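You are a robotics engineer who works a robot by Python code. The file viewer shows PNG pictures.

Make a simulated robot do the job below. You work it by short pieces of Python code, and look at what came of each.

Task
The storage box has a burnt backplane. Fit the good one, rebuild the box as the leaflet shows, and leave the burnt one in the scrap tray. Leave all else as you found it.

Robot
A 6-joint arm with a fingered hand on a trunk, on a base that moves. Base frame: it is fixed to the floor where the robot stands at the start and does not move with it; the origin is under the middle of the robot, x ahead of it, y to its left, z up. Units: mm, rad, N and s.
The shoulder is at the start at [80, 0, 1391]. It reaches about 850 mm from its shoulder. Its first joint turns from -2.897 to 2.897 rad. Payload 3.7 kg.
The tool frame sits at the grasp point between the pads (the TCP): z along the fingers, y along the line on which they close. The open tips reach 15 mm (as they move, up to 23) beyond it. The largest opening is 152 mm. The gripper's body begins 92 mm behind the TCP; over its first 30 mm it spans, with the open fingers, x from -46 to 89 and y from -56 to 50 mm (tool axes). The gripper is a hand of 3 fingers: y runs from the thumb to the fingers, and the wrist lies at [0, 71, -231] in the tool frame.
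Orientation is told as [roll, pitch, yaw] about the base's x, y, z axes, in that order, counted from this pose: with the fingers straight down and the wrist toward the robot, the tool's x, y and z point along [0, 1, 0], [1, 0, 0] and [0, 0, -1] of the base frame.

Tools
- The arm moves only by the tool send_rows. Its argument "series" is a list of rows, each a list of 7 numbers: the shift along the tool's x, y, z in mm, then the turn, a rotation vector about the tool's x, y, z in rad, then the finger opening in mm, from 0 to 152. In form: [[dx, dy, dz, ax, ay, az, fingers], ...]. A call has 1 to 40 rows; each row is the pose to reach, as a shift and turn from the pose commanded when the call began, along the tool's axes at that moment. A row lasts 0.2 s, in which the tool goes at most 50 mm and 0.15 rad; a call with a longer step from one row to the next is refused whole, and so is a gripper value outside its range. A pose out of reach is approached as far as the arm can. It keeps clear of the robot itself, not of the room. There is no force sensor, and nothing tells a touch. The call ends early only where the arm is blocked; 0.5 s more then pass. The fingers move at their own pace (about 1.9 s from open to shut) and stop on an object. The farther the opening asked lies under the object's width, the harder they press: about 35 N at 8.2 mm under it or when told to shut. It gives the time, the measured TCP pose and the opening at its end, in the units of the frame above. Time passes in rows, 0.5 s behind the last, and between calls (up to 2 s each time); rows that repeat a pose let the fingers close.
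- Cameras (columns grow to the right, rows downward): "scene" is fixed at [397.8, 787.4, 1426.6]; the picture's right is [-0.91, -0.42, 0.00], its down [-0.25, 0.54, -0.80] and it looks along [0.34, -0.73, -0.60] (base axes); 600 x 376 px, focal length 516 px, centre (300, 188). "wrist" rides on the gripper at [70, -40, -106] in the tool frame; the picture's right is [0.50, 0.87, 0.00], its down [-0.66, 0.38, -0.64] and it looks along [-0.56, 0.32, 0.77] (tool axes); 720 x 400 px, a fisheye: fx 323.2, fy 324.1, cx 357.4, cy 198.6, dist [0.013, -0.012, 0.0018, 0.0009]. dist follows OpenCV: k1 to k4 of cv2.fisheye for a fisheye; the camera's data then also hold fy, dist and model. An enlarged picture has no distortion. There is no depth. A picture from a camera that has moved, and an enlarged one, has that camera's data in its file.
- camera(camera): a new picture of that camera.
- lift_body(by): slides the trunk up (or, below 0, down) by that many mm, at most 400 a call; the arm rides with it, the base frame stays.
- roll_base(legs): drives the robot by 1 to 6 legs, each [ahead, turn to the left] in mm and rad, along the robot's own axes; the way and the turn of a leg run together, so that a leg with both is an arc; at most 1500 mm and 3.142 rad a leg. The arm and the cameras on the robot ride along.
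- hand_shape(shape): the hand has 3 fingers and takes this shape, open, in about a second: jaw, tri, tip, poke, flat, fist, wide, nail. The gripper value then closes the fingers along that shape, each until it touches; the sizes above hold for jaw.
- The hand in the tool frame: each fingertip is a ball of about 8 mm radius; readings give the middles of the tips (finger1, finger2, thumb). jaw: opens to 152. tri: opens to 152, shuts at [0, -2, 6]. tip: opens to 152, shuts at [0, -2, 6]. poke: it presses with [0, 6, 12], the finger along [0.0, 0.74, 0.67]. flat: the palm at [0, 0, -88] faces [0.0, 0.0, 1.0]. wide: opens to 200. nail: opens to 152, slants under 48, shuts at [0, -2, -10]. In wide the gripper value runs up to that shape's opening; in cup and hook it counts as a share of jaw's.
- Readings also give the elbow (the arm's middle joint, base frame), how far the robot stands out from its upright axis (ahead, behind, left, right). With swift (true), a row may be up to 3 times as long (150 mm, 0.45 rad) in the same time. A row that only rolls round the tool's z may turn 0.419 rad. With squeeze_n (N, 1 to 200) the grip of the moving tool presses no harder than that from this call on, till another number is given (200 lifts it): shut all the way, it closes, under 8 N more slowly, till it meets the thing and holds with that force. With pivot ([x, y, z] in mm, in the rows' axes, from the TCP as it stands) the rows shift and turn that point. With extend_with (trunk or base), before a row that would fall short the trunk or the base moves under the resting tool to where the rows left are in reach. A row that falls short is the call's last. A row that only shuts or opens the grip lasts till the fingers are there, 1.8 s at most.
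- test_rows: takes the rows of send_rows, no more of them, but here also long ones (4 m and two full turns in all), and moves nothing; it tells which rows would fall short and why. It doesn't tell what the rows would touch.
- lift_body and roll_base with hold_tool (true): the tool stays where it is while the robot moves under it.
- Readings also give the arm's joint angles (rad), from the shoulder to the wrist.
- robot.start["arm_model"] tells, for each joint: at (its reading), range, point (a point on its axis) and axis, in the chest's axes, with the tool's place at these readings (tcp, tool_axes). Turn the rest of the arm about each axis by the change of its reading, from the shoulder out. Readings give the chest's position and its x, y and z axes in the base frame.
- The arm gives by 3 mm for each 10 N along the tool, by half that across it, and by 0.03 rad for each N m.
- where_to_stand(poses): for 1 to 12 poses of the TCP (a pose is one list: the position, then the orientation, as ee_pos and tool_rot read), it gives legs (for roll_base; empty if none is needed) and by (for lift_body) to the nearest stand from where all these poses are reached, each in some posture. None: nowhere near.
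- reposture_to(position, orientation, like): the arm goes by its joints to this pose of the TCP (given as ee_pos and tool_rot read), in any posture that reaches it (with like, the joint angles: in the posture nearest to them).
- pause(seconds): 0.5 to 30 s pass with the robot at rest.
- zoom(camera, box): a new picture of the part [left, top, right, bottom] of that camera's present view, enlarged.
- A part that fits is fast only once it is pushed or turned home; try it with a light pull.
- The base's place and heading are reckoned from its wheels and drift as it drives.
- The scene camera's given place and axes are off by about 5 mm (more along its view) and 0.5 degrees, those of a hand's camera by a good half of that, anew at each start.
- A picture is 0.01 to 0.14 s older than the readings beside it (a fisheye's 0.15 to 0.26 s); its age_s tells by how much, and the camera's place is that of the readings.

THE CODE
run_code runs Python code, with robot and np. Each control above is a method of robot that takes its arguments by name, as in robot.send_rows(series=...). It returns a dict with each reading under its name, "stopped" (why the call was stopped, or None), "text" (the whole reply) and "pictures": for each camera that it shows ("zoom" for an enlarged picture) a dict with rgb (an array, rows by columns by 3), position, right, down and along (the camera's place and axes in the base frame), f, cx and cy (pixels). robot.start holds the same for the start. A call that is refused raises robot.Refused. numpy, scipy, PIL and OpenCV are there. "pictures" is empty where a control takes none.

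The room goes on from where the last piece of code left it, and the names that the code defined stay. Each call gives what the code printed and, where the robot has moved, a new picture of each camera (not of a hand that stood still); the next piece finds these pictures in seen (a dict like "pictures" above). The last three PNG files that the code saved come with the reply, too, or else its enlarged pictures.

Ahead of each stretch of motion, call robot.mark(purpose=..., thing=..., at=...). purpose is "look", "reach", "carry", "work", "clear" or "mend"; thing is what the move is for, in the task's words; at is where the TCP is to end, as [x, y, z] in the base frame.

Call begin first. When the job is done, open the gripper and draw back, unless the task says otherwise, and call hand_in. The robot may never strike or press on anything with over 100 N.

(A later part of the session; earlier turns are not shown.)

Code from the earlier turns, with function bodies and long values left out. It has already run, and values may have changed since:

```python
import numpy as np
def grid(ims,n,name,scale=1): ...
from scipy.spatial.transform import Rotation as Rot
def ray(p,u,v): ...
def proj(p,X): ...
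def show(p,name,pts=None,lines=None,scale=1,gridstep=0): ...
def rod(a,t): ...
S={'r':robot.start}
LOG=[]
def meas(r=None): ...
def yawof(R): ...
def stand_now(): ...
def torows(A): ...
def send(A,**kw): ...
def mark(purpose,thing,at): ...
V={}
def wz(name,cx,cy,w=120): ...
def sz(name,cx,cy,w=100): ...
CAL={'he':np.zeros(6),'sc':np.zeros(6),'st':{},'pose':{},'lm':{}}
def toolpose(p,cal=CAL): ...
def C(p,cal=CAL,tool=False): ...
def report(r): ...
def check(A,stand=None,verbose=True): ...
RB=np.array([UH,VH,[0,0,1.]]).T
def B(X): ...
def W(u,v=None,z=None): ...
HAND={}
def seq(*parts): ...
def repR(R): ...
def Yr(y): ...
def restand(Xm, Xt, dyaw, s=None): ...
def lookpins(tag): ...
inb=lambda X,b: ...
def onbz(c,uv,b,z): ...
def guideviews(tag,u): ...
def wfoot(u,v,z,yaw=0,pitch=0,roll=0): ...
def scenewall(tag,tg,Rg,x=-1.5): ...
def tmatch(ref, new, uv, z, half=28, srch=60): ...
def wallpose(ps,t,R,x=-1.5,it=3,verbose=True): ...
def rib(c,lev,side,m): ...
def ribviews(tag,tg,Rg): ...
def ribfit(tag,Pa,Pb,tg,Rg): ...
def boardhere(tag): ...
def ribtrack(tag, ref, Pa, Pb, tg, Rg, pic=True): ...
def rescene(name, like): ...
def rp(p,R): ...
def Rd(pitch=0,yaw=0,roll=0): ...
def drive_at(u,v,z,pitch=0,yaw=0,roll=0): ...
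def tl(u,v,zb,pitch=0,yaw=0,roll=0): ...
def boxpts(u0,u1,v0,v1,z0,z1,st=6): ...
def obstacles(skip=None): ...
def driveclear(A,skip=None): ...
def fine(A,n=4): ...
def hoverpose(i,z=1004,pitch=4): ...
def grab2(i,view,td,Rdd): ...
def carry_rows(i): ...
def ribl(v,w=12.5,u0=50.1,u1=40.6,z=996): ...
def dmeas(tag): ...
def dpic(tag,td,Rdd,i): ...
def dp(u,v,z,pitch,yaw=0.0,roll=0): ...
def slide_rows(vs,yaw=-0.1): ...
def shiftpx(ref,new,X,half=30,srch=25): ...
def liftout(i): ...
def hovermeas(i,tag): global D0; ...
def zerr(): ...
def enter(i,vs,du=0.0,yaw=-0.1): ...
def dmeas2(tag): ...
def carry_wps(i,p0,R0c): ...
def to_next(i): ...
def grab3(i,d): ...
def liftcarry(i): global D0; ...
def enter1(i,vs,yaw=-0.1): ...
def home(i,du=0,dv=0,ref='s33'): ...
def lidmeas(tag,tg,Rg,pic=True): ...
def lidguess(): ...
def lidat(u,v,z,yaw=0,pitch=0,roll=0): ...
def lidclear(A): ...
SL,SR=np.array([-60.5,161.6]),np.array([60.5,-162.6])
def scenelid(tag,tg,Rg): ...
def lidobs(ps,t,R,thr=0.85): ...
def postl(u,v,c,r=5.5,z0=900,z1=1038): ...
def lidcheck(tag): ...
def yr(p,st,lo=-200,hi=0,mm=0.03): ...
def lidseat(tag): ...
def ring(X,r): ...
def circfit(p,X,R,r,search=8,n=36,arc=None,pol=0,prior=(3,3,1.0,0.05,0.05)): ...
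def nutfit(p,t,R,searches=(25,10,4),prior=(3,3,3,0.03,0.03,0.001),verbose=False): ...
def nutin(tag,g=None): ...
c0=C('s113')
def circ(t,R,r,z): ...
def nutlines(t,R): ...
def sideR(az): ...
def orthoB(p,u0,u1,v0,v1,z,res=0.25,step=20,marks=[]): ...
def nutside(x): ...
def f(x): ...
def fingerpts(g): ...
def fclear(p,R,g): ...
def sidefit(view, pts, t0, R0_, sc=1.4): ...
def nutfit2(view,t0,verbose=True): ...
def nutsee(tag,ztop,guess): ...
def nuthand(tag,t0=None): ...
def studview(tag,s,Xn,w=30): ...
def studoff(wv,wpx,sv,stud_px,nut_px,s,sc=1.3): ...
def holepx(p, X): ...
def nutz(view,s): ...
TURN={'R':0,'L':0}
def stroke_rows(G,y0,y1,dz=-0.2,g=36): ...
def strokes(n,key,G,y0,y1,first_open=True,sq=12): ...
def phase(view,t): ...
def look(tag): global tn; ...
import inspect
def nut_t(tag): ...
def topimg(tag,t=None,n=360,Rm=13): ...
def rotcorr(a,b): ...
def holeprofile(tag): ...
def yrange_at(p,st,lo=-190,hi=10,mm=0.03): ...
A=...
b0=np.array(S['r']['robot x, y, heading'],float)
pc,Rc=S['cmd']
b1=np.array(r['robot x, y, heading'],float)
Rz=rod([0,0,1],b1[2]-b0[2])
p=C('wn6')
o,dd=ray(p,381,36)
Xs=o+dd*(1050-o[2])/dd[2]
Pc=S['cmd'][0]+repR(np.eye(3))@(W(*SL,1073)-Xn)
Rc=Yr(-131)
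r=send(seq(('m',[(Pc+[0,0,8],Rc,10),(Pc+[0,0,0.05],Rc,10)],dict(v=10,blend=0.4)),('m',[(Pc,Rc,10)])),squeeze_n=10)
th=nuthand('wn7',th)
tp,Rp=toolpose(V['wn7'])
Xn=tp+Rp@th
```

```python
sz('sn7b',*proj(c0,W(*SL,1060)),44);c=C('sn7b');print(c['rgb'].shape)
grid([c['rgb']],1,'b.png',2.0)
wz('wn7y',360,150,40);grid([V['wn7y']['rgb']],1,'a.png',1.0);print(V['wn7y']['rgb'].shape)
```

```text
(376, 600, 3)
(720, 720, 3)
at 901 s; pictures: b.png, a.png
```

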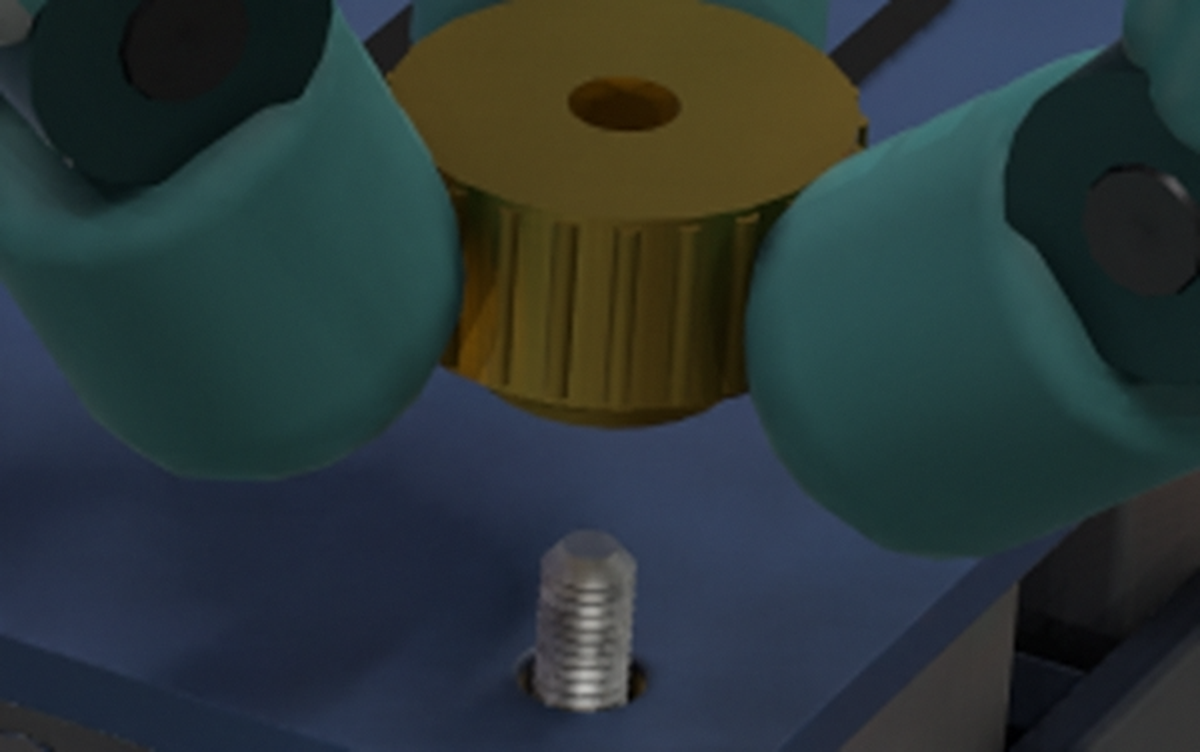

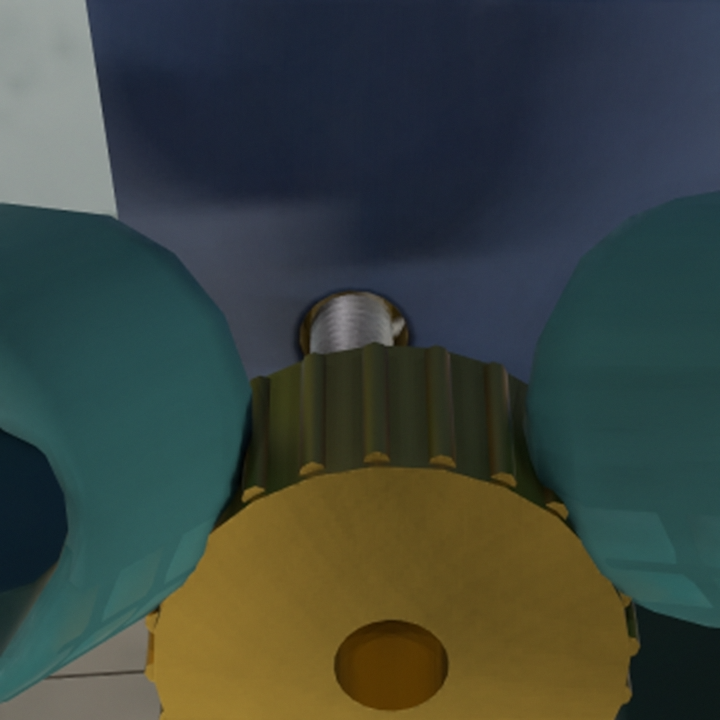

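```python
dxy=studoff('wn7y',(351.5,338),'sn7b',(588,546),(624.5,104),SL,sc=2.0)
# height of the nut from the scene picture, given the offset
Xtrue=W(*SL,1074)-dxy;c=C('sn7b');o,d2=ray(c,624.5/2,104/2);L=np.linalg.norm((Xtrue-o)[:2]);print('nut top z',(o+d2*L/np.linalg.norm(d2[:2]))[2])
o,d1=ray(c,588/2,546/2);L=np.linalg.norm((W(*SL,1050)-o)[:2]);print('stud tip z',(o+d1*L/np.linalg.norm(d1[:2]))[2])
for k in ['s3nut','s4nut']:
    try: print(k,nutz(k,SL),V[k]['f'])
    except Exception as e: print(k,e)
grid([V['s3nut']['rgb'],V['s4nut']['rgb']],2,'b.png',1.2)
```

```text
stud - nut (u,v) [-0.63  2.01] normals [0.07 1.   0.  ] [-0.89 -0.45  0.  ] b 1.96 -0.33
nut top z 1074.7185070374812
stud tip z 1049.9001446787393
s3nut 1056.8425096287958 3099.2
s4nut 1056.7754657840553 3099.2
at 901 s; pictures: b.png
```

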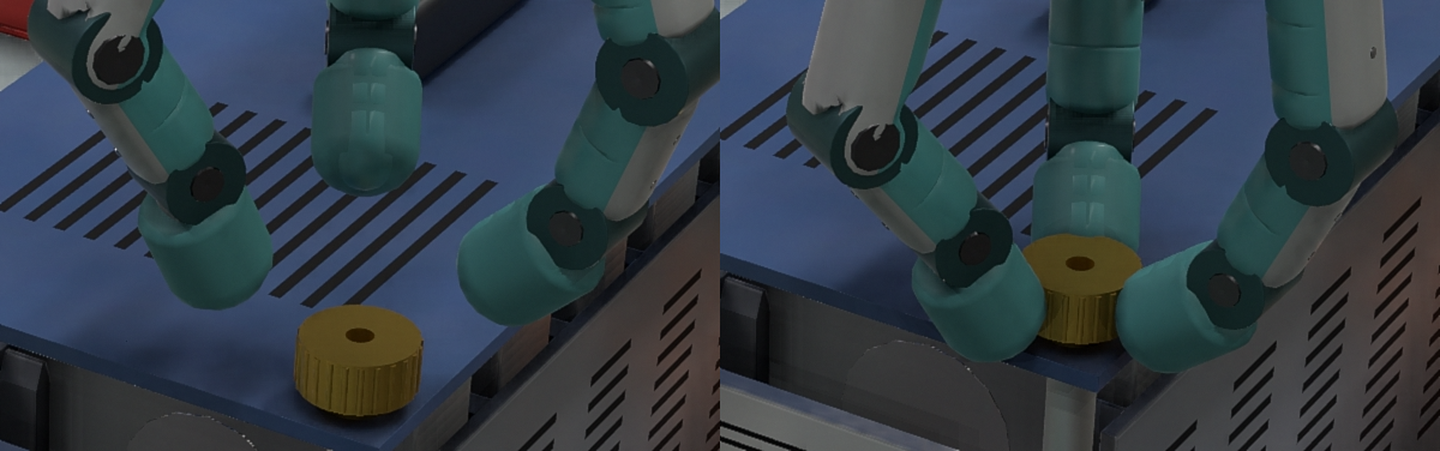

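```python
Pc=Pc+repR(np.eye(3))@dxy+[0,0,-6.5]
r=send(seq(('m',[(Pc+[0,0,0.05],Rc,10)],dict(v=4)),('m',[(Pc,Rc,10)])),squeeze_n=10)
th=nuthand('wn8',th);tp,Rp=toolpose(V['wn8']);Xn=tp+Rp@th;print('nut',B(Xn))
sz('sn8b',*proj(c0,W(*SL,1057)),44);grid([V['sn8b']['rgb']],1,'b.png',2.0)
wz('wn8y',360,150,40);grid([V['wn8y']['rgb']],1,'a.png',1.0)
```

```text
t 902.0  pos [ 603.3  208.5 1067.3] yaw -130.2 err [-0.8  4.6  0.3] [ 0.1 -0.1  0.1] gap 20.7 trunk 1474.9
nut in tool [-0.77  1.22  0.62] tilt [-0.4 -0.6  0. ] (0.42, 53, 58) tips [[15.0, 8.8, 6.1], [-16.3, 9.0, 5.9], [0.1, -16.6, 6.6]]
nut [ -61.64  164.19 1066.68]
at 902 s; pictures: scene, wrist, b.png, a.png
```

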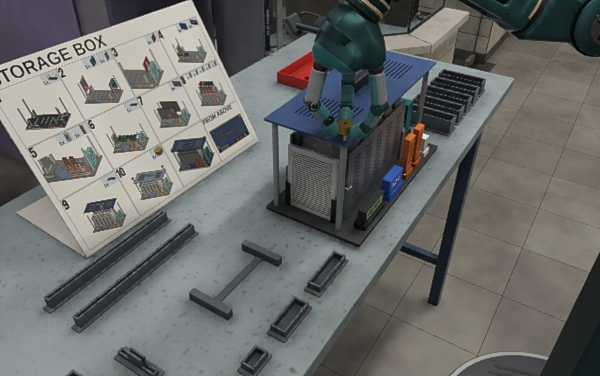

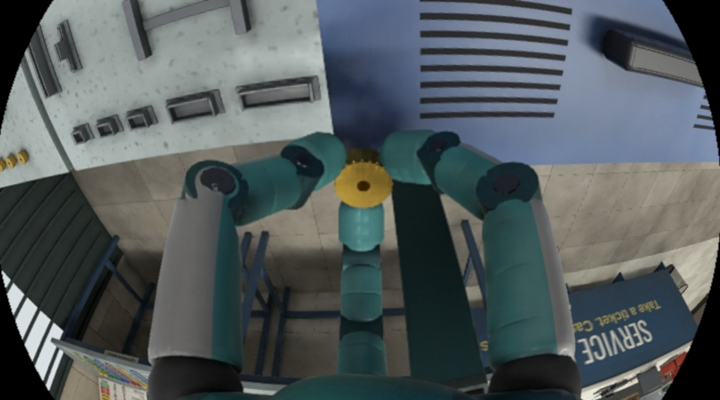

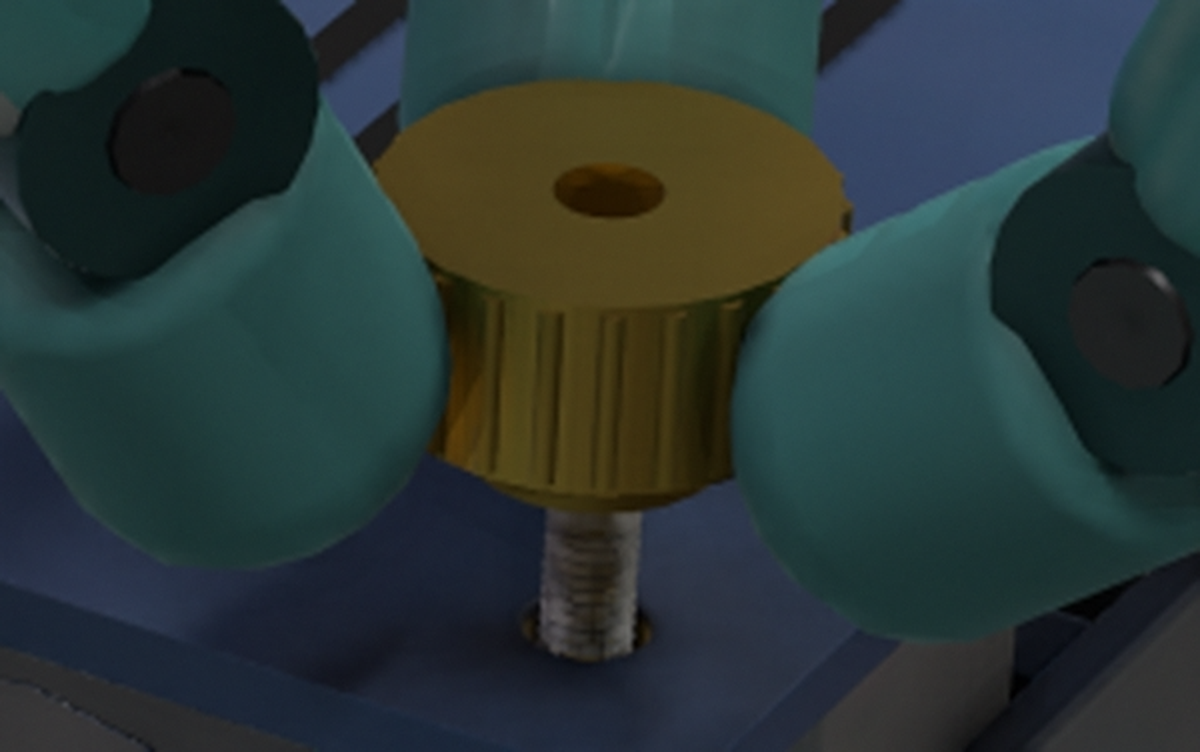

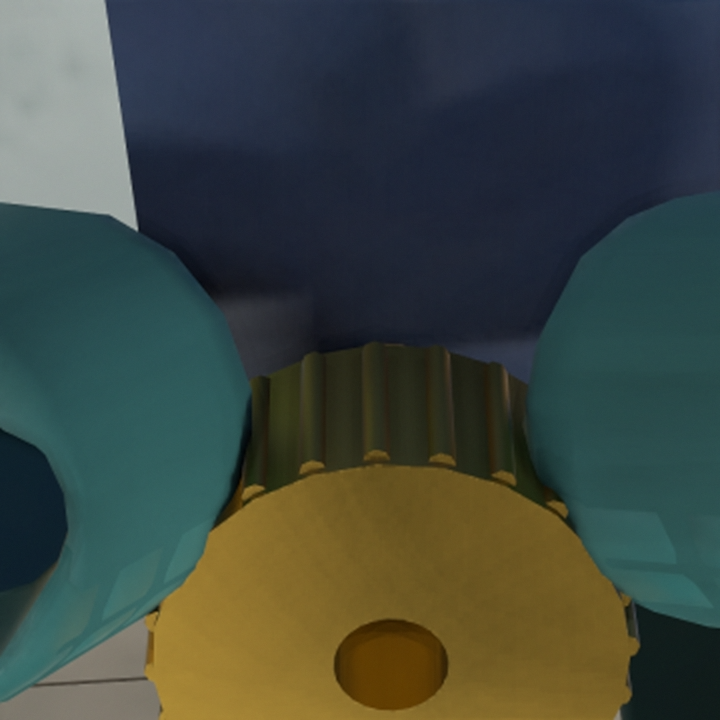

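```python
def edgecol(tag,row,c0_,c1_):
    g=V[tag]['rgb'].astype(float).sum(2)[row-2:row+3].mean(0)[c0_:c1_];lo,hi=g[-4:].mean(),g[:4].mean()
    return c0_+np.clip((g-lo)/(hi-lo),0,1).sum()
def lidrel(tag,zn,rows=(10,100,190)):
    # the lid's end edge relative to the nut's axis, with the nut's top at height zn
    c=C(tag);tp,Rp=toolpose(V[tag]);Xn=tp+Rp@HAND['nut'][0];out=[]
    g=V[tag]['rgb'].astype(float).sum(2)
    for row in rows:
        i=int(np.argmin(np.diff(g[row,:260])));u=edgecol(tag,row,i-10,i+12);o,d=ray(c,u,row+.5);z=Xn[2]-(zn-1042.3)
        out.append((RB.T@(o+d*(z-o[2])/d[2]-Xn))[:2])
    return np.array(out)
c=C('sn8b');o,d2=ray(c,609/2,190.5/2);L=np.linalg.norm((W(*SL,1050)-o)[:2]);P2=o+d2*L/np.linalg.norm(d2[:2]);print('nut by scene',B(P2))
o,d1=ray(c,591/2,570/2);P1=o+d1*L/np.linalg.norm(d1[:2]);n2=np.cross(d1,[0,0,1.]);n2/=np.linalg.norm(n2);print('lateral b2',n2@(P1-P2),RB.T@n2)
print(lidrel('wn7y',1074.7));print(lidrel('wn8y',P2[2]))
```

```text
nut by scene [ -60.29  161.71 1067.82]
lateral b2 0.39595564877949513 [-0.89 -0.45  0.  ]
[[21.61 14.91]
 [16.25 14.89]
 [10.62 14.87]]
[[24.58 12.98]
 [19.48 12.95]
 [14.13 12.94]]
at 902 s; pictures: none, as the robot has not moved
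```

```python
Pc=Pc+repR(np.eye(3))@RB@np.array([-0.4,0,0])
P1=np.r_[Pc[:2],1061.5]
r=send(seq(('m',[(P1+[0,0,0.05],Rc,10)],dict(v=3)),('m',[(P1,Rc,10)])),squeeze_n=10)
th=nuthand('wn9',th);sz('sn9',*proj(c0,W(*SL,1053)),34);z=nutz('sn9',SL);print(z)
if z<1063.5 and abs(th[2]-0.6)<0.8:
    P1=np.r_[Pc[:2],1057.3]
    r=send(seq(('m',[(P1+[0,0,0.05],Rc,10)],dict(v=3)),('m',[(P1,Rc,10)])),squeeze_n=10)
    th=nuthand('wna',th);sz('sna',*proj(c0,W(*SL,1053)),34);print(nutz('sna',SL))
grid([V[k]['rgb'] for k in ['sn9','sna'] if k in V],2,'b.png',1.3)
```

```text
t 903.3  pos [ 602.4  208.2 1062.8] yaw -130.2 err [-1.3  4.3  1.3] [ 0.1 -0.1  0.1] gap 20.7 trunk 1474.9
nut in tool [-0.81  1.23  0.64] tilt [-0.4 -0.5  0. ] (0.44, 54, 58) tips [[15.0, 8.8, 6.1], [-16.3, 9.0, 5.9], [0.1, -16.6, 6.6]]
1062.4741925869882
t 904.4  pos [ 602.9  209.2 1059. ] yaw -130.2 err [-0.8  5.3  1.7] [ 0.1 -0.2  0.1] gap 21.1 trunk 1475.3
nut in tool [-1.09  1.42  0.14] tilt [-0.2 -0.3  0. ] (0.41, 53, 58) tips [[14.7, 8.9, 4.9], [-16.3, 9.0, 5.9], [0.1, -16.6, 6.6]]
1059.8845823052015
at 904 s; pictures: scene, wrist, a.png, b.png
```

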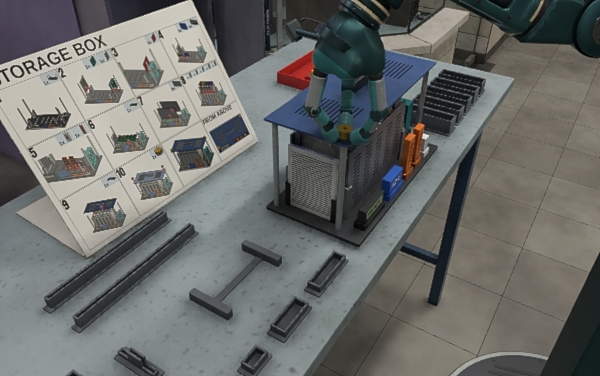

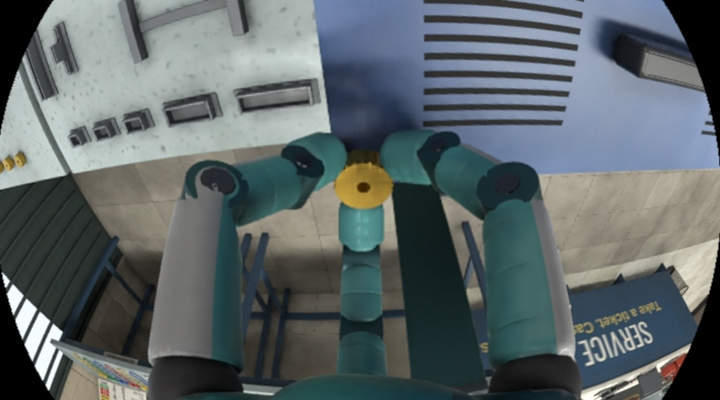

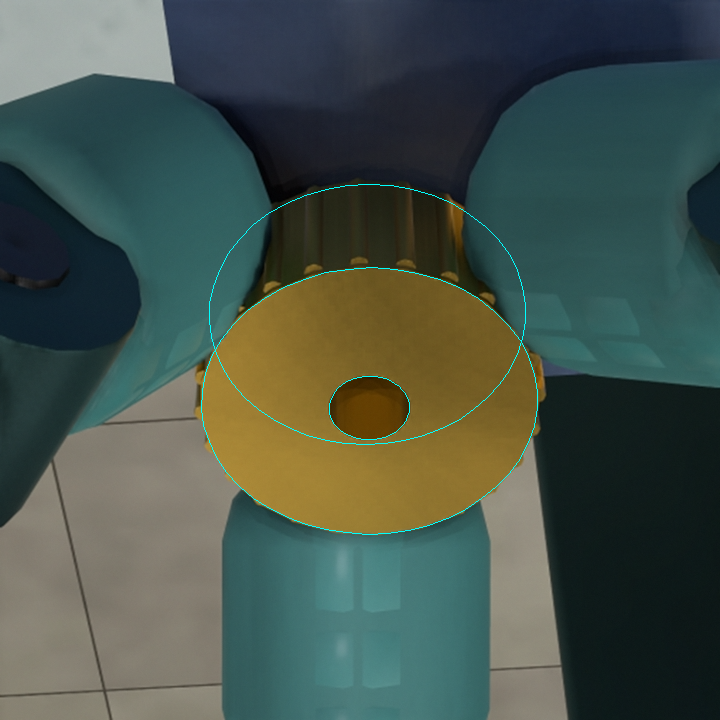

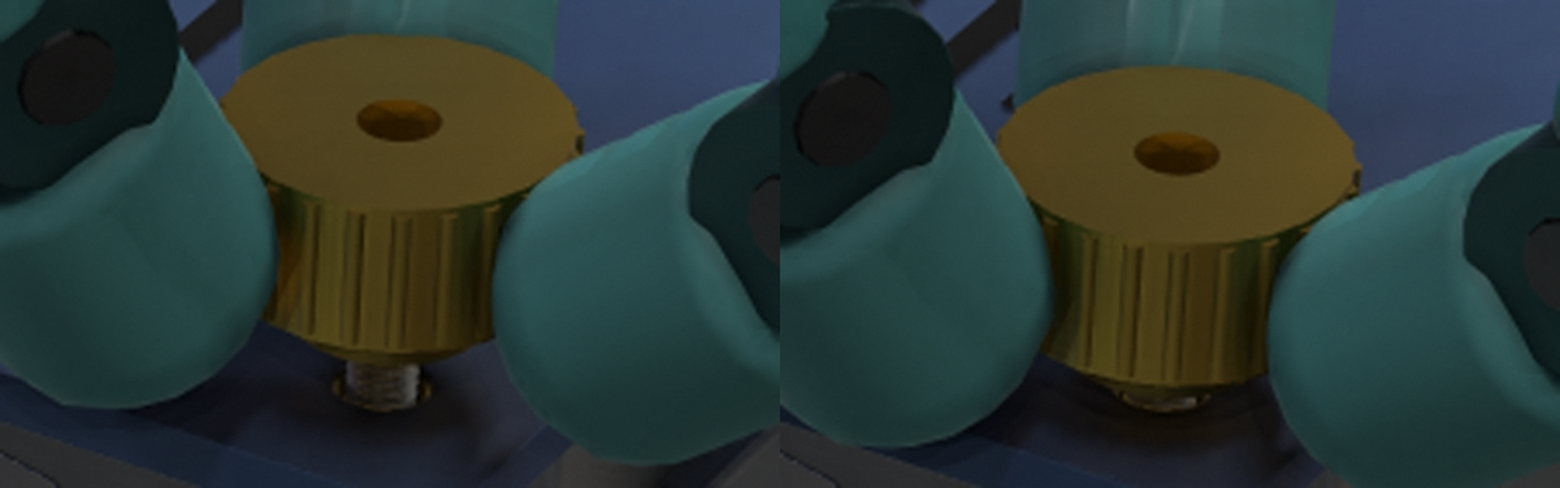

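```python
G=P1.copy();G[2]=1057.5;SS=SL
print(yrange_at(G+[0,5,0],stand_now()))
A=seq(('m',[(G,Yr(-138),10)],dict(w=0.2)),('g',40),('m',[(G,Yr(-31),40)],dict(w=0.4)))
print(check(A))
T=torows(A);print(robot.test_rows(series=T)['text'])
```

```text
[(-190, -160), (-140, -34)]
rows 9 min margin 0.09 at 0 max joint step 0.34
True
every row is in reach
fingertips at the last pose, as now bent (base frame): [[618.0, 217.0, 1053.0], [602.0, 190.0, 1053.0], [588.0, 217.0, 1052.0]]
at 904 s; pictures: scene, wrist
```

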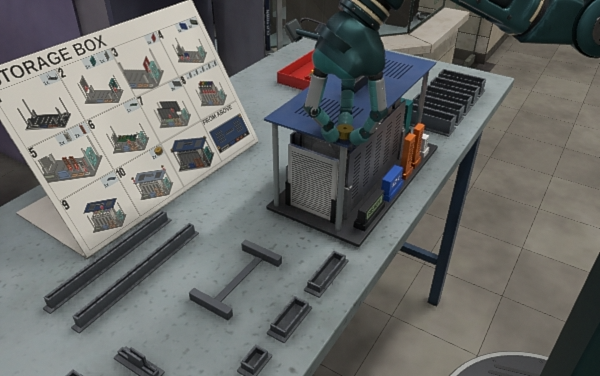

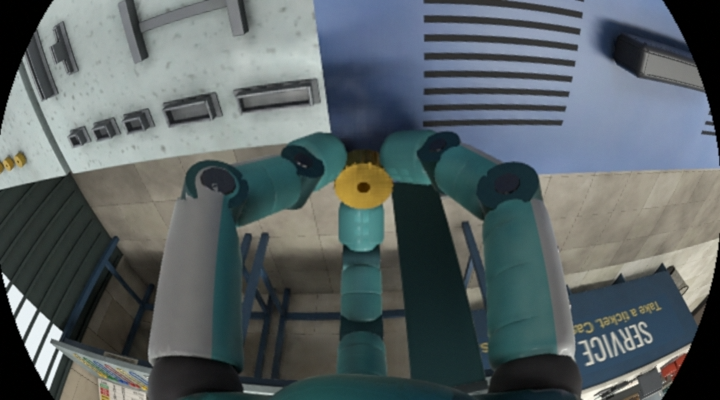

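```python
mark('work','left thumb nut',G+[0,4.5,0])
A=seq(('m',[(G,Yr(-139),10)],dict(w=0.2)),('g',38),('m',[(G,Yr(-34),38)],dict(w=0.4)),('m',[(G+[0,0,0.02],Yr(-34),38)]))
r=send(A,squeeze_n=10);TURN['L']=8
th=nuthand('wnb',th);sz('snb',*proj(c0,W(*SL,1053)),34);print(nutz('snb',SL));grid([V['snb']['rgb']],1,'b.png',1.3)
```

```text
t 907.6  pos [ 602.   208.3 1058.7] yaw -33.1 err [-1.7  4.4  1.2] [ 0.  -0.1  0.2] gap 38.9 trunk 1474.6
nut in tool [-0.51  0.05 -0.82] tilt [0.1 0.  0. ] (0.33, 54, 59) tips [[23.4, 13.3, 5.7], [-23.7, 13.8, 5.3], [0.5, -27.3, 6.0]]
1059.8845823052015
at 908 s; pictures: scene, wrist, a.png, b.png
```

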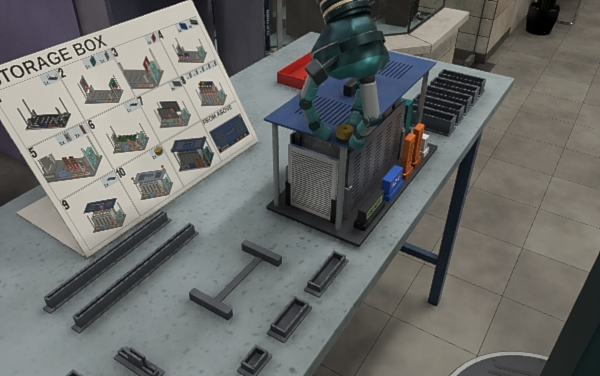

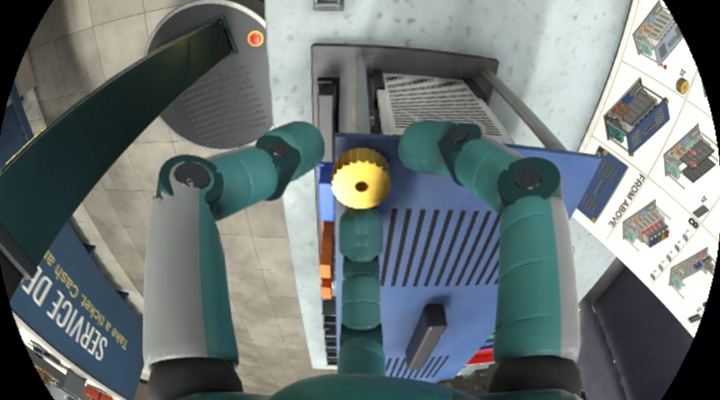

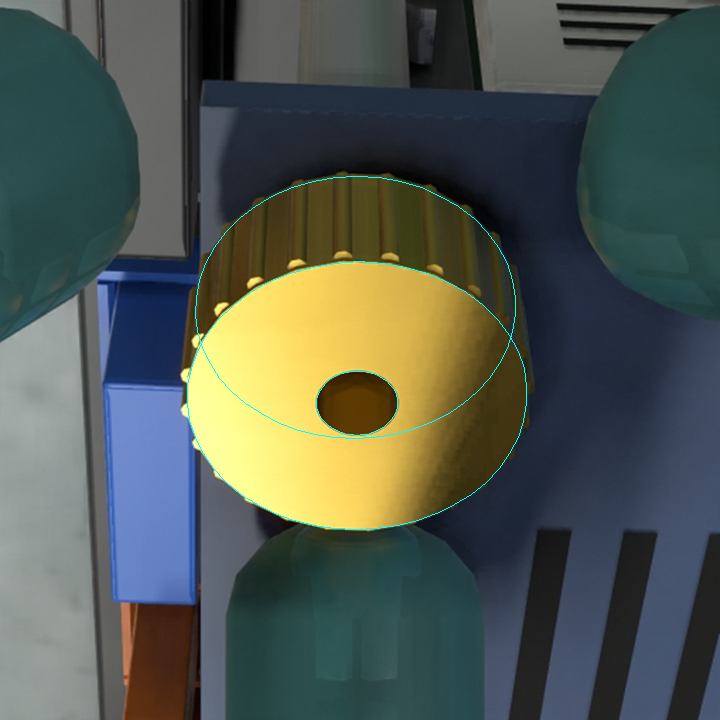

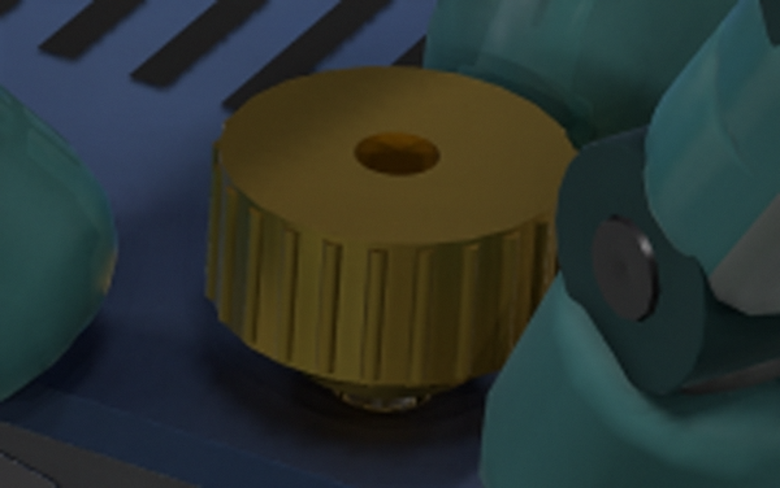

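```python
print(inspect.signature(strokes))
G[2]=1058.0
strokes(3,'L',G,-34,-139,False,sq=12)
sz('snc',*proj(c0,W(*SL,1053)),30);print(TURN,nutz('snc',SL));tn=nuthand('wnc',th);grid([V['snc']['rgb']],1,'b.png',1.3)
```

```text
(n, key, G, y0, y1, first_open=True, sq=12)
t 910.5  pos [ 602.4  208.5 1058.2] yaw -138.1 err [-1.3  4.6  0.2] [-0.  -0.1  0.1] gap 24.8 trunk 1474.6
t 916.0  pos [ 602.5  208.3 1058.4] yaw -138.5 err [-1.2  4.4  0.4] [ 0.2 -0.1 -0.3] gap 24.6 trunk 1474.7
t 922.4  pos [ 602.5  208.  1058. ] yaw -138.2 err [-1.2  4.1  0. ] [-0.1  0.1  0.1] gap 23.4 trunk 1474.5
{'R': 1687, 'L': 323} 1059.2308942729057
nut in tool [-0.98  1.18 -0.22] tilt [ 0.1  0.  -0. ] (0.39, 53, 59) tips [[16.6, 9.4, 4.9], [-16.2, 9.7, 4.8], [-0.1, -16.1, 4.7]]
at 922 s; pictures: scene, wrist, a.png, b.png
```

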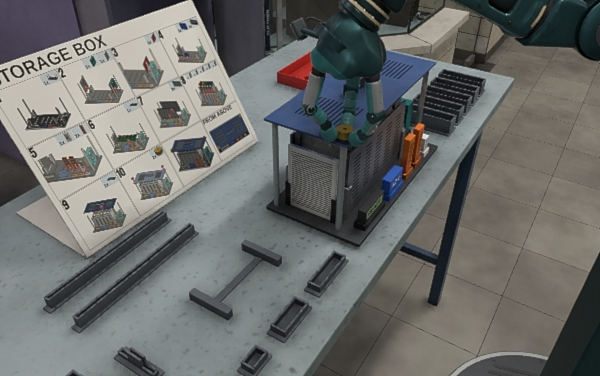

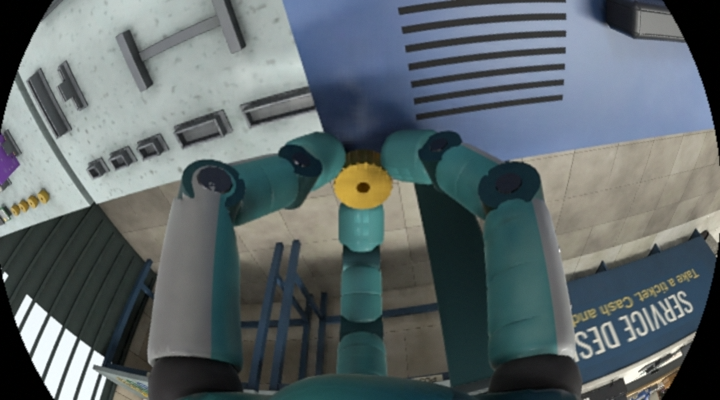

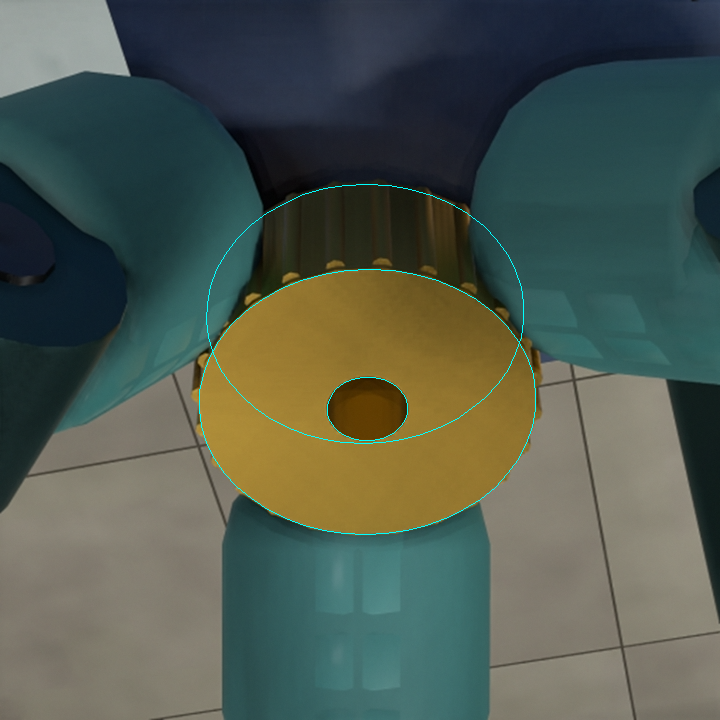

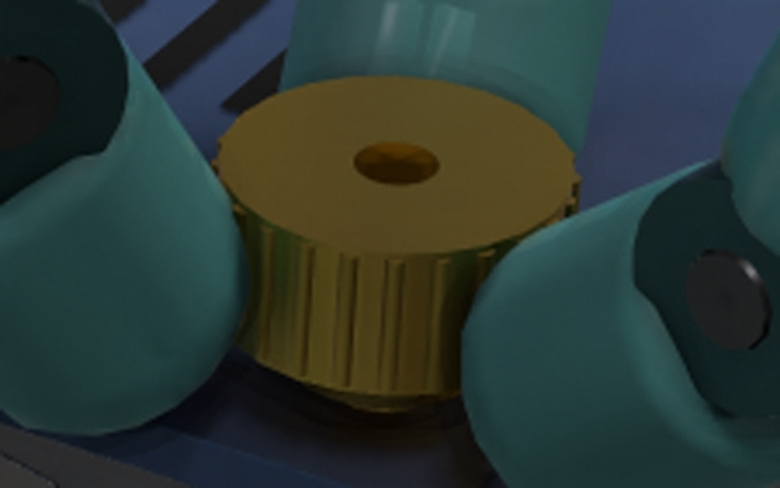

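```python
G[2]=1057.5
strokes(6,'L',G,-34,-139,True,sq=12)
sz('snd',*proj(c0,W(*SL,1053)),30);print(TURN,nutz('snd',SL));tn=nuthand('wnd',tn);grid([V['snd']['rgb']],1,'b.png',1.3)
```

```text
t 928.5  pos [ 602.   207.9 1058.2] yaw -138.0 err [-1.7  4.   0.7] [-0.2 -0.2  0.3] gap 20.6 trunk 1475.2
t 934.0  pos [ 602.6  208.9 1058.4] yaw -138.4 err [-1.1  5.   0.9] [-0.1 -0.1 -0.1] gap 25.0 trunk 1475.2
t 939.5  pos [ 601.6  207.9 1057.5] yaw -138.2 err [-2.1  4.   0. ] [ 0.3 -0.1  0.1] gap 25.1 trunk 1475.2
t 945.4  pos [ 601.6  207.8 1057.4] yaw -138.1 err [-2.1  3.9 -0.1] [0.2 0.2 0.2] gap 22.1 trunk 1475.2
t 951.0  pos [ 601.5  207.7 1057.9] yaw -138.5 err [-2.2  3.8  0.4] [-0.1 -0.  -0.3] gap 24.9 trunk 1475.4
t 956.7  pos [ 601.8  208.  1057.9] yaw -138.1 err [-1.9  4.1  0.4] [0.2 0.1 0.1] gap 24.2 trunk 1475.5
{'R': 1687, 'L': 953} 1057.8229508187305
nut in tool [-0.73  0.75  0.78] tilt [-0.   0.1 -0. ] (0.39, 54, 59) tips [[14.8, 8.8, 5.1], [-16.2, 8.7, 4.6], [0.7, -17.5, 4.8]]
at 957 s; pictures: scene, wrist, a.png, b.png
```

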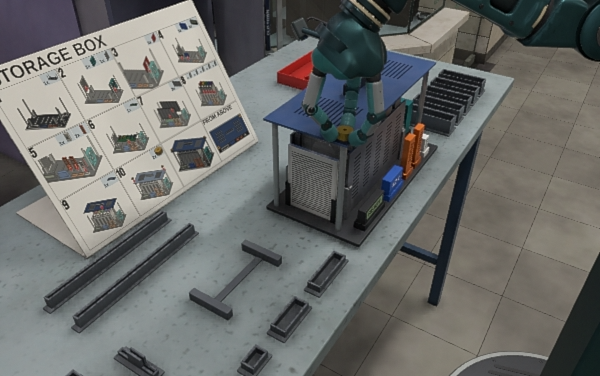

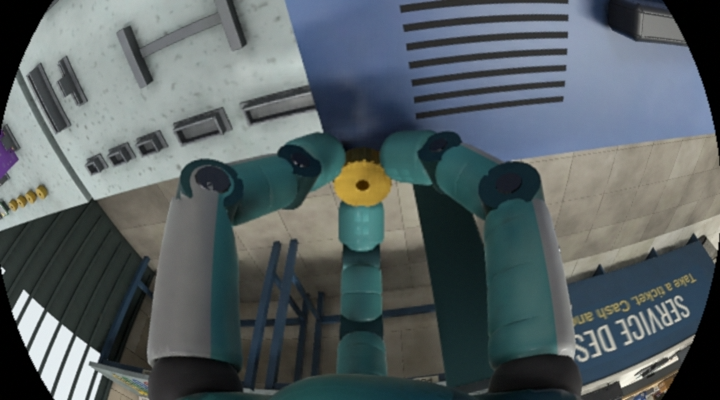

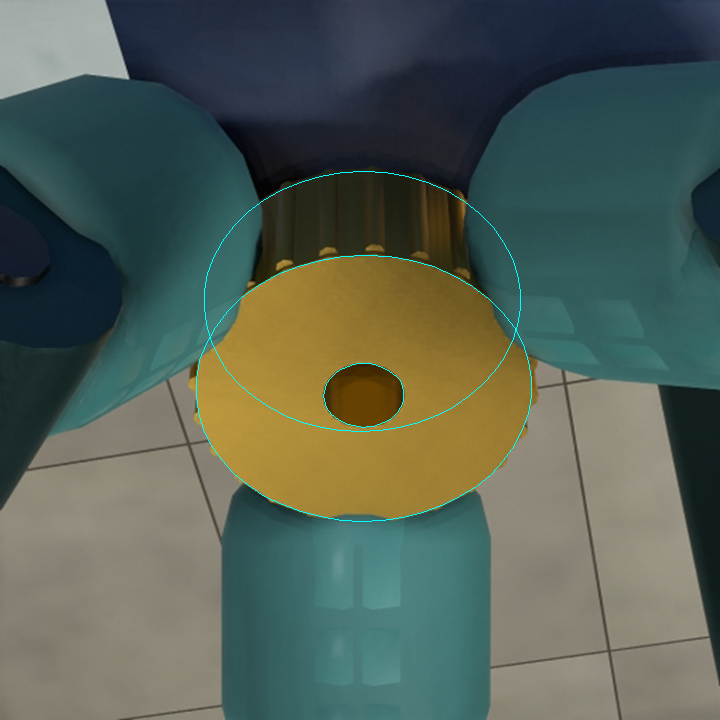

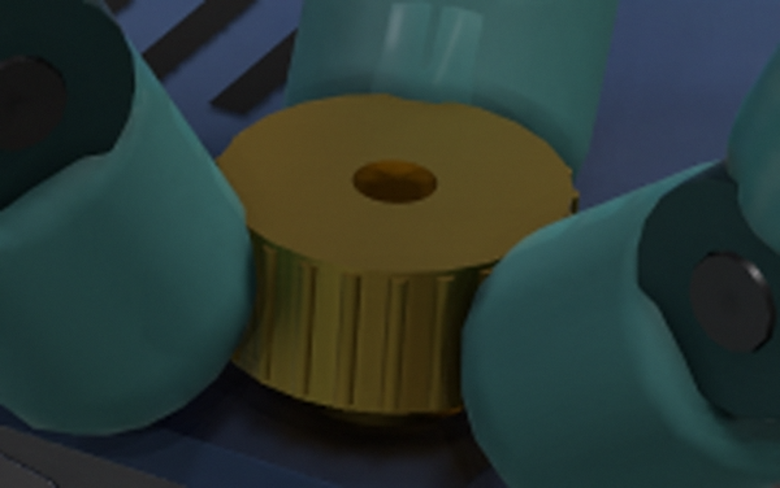

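```python
strokes(4,'L',G,-34,-139,True,sq=12)
sz('sne',*proj(c0,W(*SL,1053)),30);print(TURN,nutz('sne',SL));tn=nuthand('wne',tn);grid([V['sne']['rgb']],1,'b.png',1.3)
```

```text
t 962.3  pos [ 602.6  206.9 1059.1] yaw -138.1 err [-1.1  3.   1.6] [-0.1 -0.1  0.1] gap 22.9 trunk 1475.5
t 968.0  pos [ 602.6  207.2 1059. ] yaw -138.3 err [-1.1  3.3  1.5] [-0.2 -0.1  0. ] gap 24.8 trunk 1475.5
t 973.6  pos [ 602.9  207.4 1059. ] yaw -138.1 err [-0.8  3.5  1.5] [-0.1  0.   0.1] gap 19.0 trunk 1475.5
t 979.0  pos [ 602.9  207.1 1059. ] yaw -138.3 err [-0.8  3.2  1.5] [-0.1 -0.2  0. ] gap 22.7 trunk 1475.5
{'R': 1687, 'L': 1373} 1056.8927024650789
nut in tool [-1.07  0.79  1.82] tilt [-0.1  0.3  0. ] (0.35, 53, 59) tips [[15.4, 8.8, 5.3], [-15.9, 9.4, 5.1], [-0.4, -16.1, 5.3]]
at 979 s; pictures: scene, wrist, a.png, b.png
```

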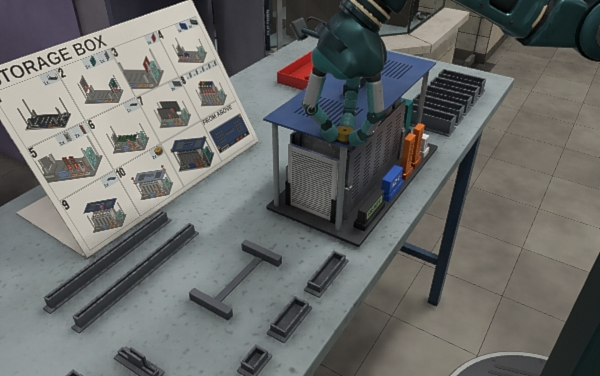

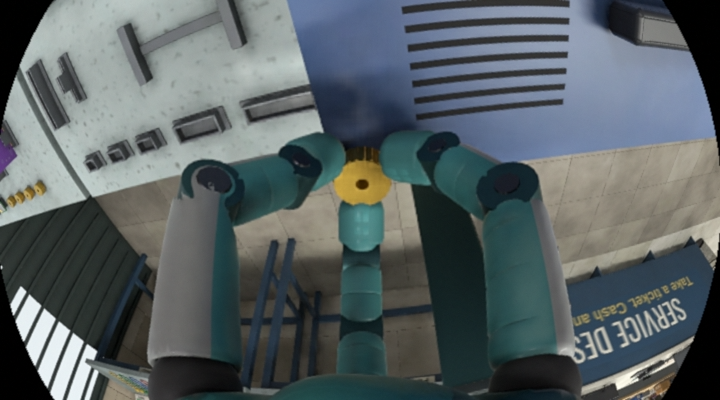

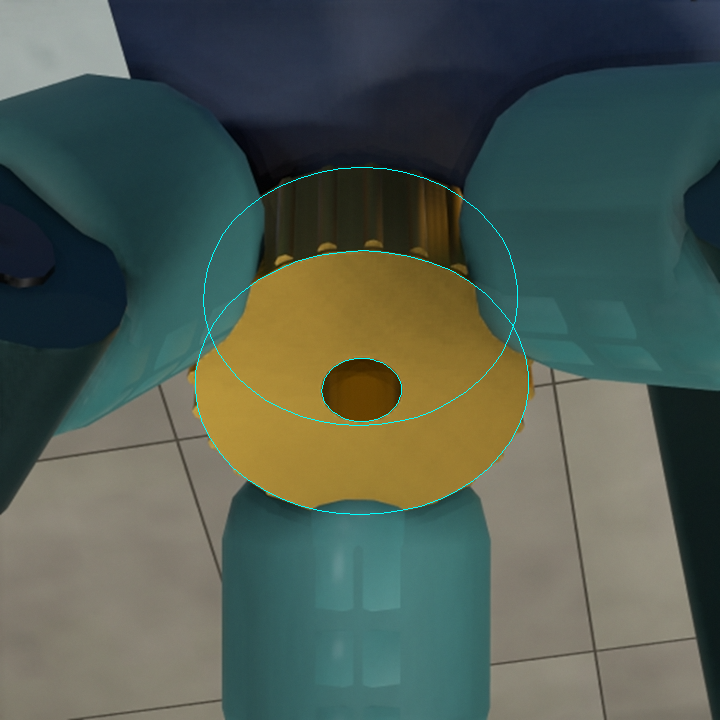

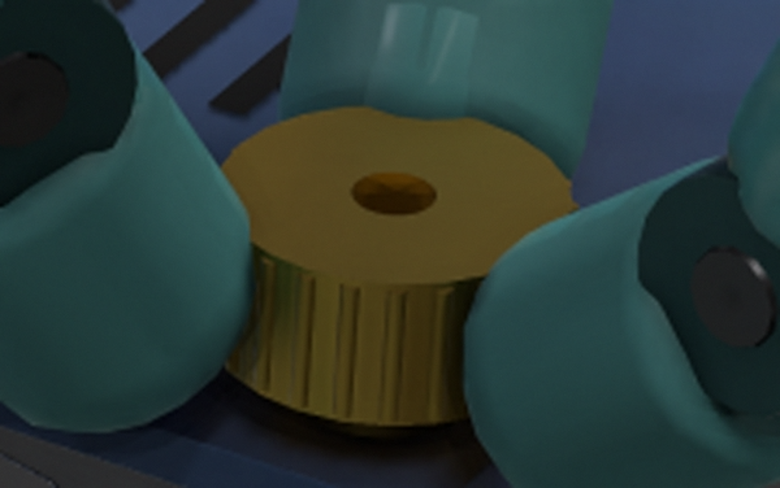

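```python
G[2]=1057.0
def firm(tag):
    A=seq(('g',36),('m',[(G,Yr(-34),36)],dict(w=0.4)),('g',10),('m',[(G,Yr(-139),10)],dict(w=0.3)),('m',[(G+[0,0,0.02],Yr(-139),10)]))
    r=send(A,squeeze_n=28);TURN['L']+=105;look(tag);e=LOG[-1];give=np.degrees(Rot.from_matrix(e[2]@e[4].T).as_rotvec())[2]
    print(TURN,'height',round(nutz('s'+tag,SL),2),'give',round(give,2));return give
g1=firm('wnf')
if g1<0.5: g2=firm('wng')
```

```text
t 985.2  pos [ 602.6  208.4 1056.7] yaw -138.4 err [-1.1  4.5 -0.3] [-0.2 -0.1 -0.1] gap 25.5 trunk 1475.5
nut in tool [-0.81  0.71  1.06] tilt [ 0.1 -0.3 -0. ] (0.45, 54, 60) tips [[15.1, 7.9, 5.8], [-14.8, 8.6, 3.8], [0.1, -17.3, 3.6]]
   phase [(np.float64(7.1), np.float64(43.9)), (np.float64(7.7), np.float64(7.2))] yaw -138.4
{'R': 1687, 'L': 1478} height 1056.67 give -0.09
t 990.8  pos [ 602.3  208.1 1056.7] yaw -138.0 err [-1.4  4.2 -0.3] [ 0.2 -0.2  0.3] gap 24.5 trunk 1474.5
nut in tool [-0.2  -0.21  0.48] tilt [0.1 0.6 0. ] (0.34, 51, 60) tips [[13.9, 8.2, 4.3], [-14.8, 8.6, 3.8], [0.1, -17.3, 3.6]]
   phase [(np.float64(13.5), np.float64(40.1)), (np.float64(13.2), np.float64(3.1))] yaw -138.0
{'R': 1687, 'L': 1583} height 1056.59 give 0.31
at 991 s; pictures: scene, wrist, a.png
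```

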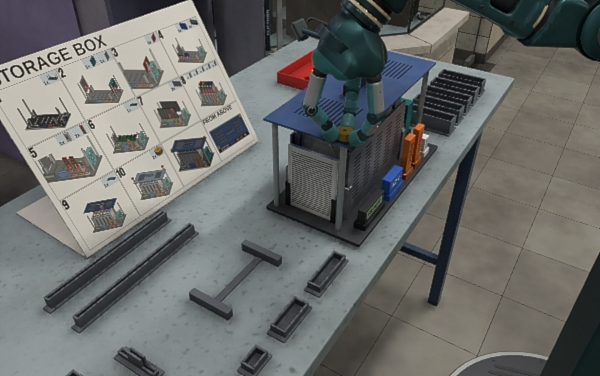

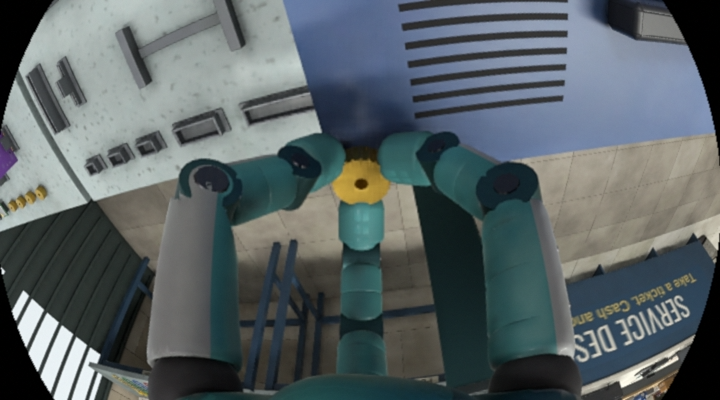

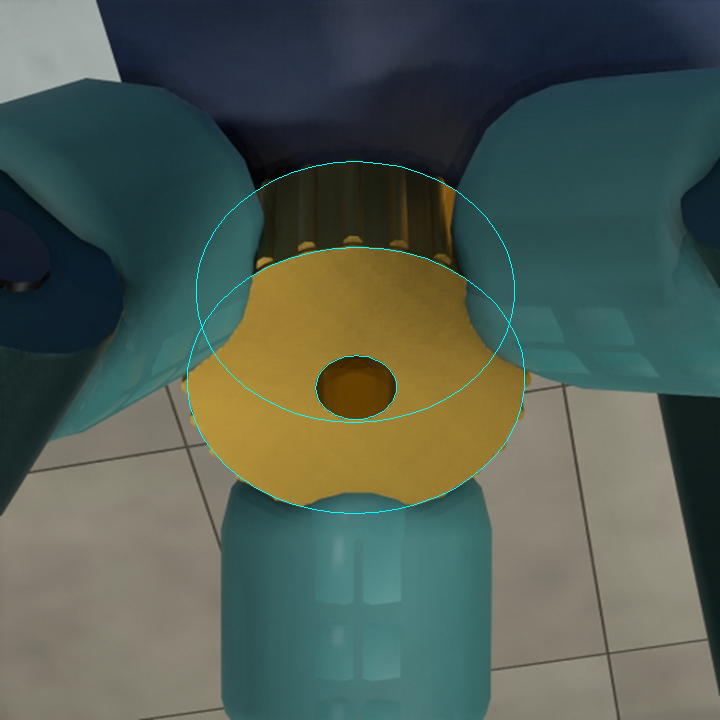

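```python
g3=firm('wnh');grid([V['swng']['rgb'],V['swnh']['rgb']],2,'b.png',1.3)
```

```text
t 996.7  pos [ 602.9  208.2 1057. ] yaw -137.3 err [-0.8  4.3 -0. ] [-0.  -0.2  1. ] gap 25.0 trunk 1474.5
nut in tool [-1.08  0.51  1.59] tilt [-0.  -0.2  0. ] (0.43, 54, 60) tips [[13.9, 8.2, 4.3], [-15.2, 9.0, 4.4], [0.1, -17.3, 3.6]]
   phase [(np.float64(6.9), np.float64(48.3)), (np.float64(7.6), np.float64(7.8))] yaw -137.3
{'R': 1687, 'L': 1688} height 1056.54 give 0.99
at 997 s; pictures: scene, wrist, a.png, b.png
```

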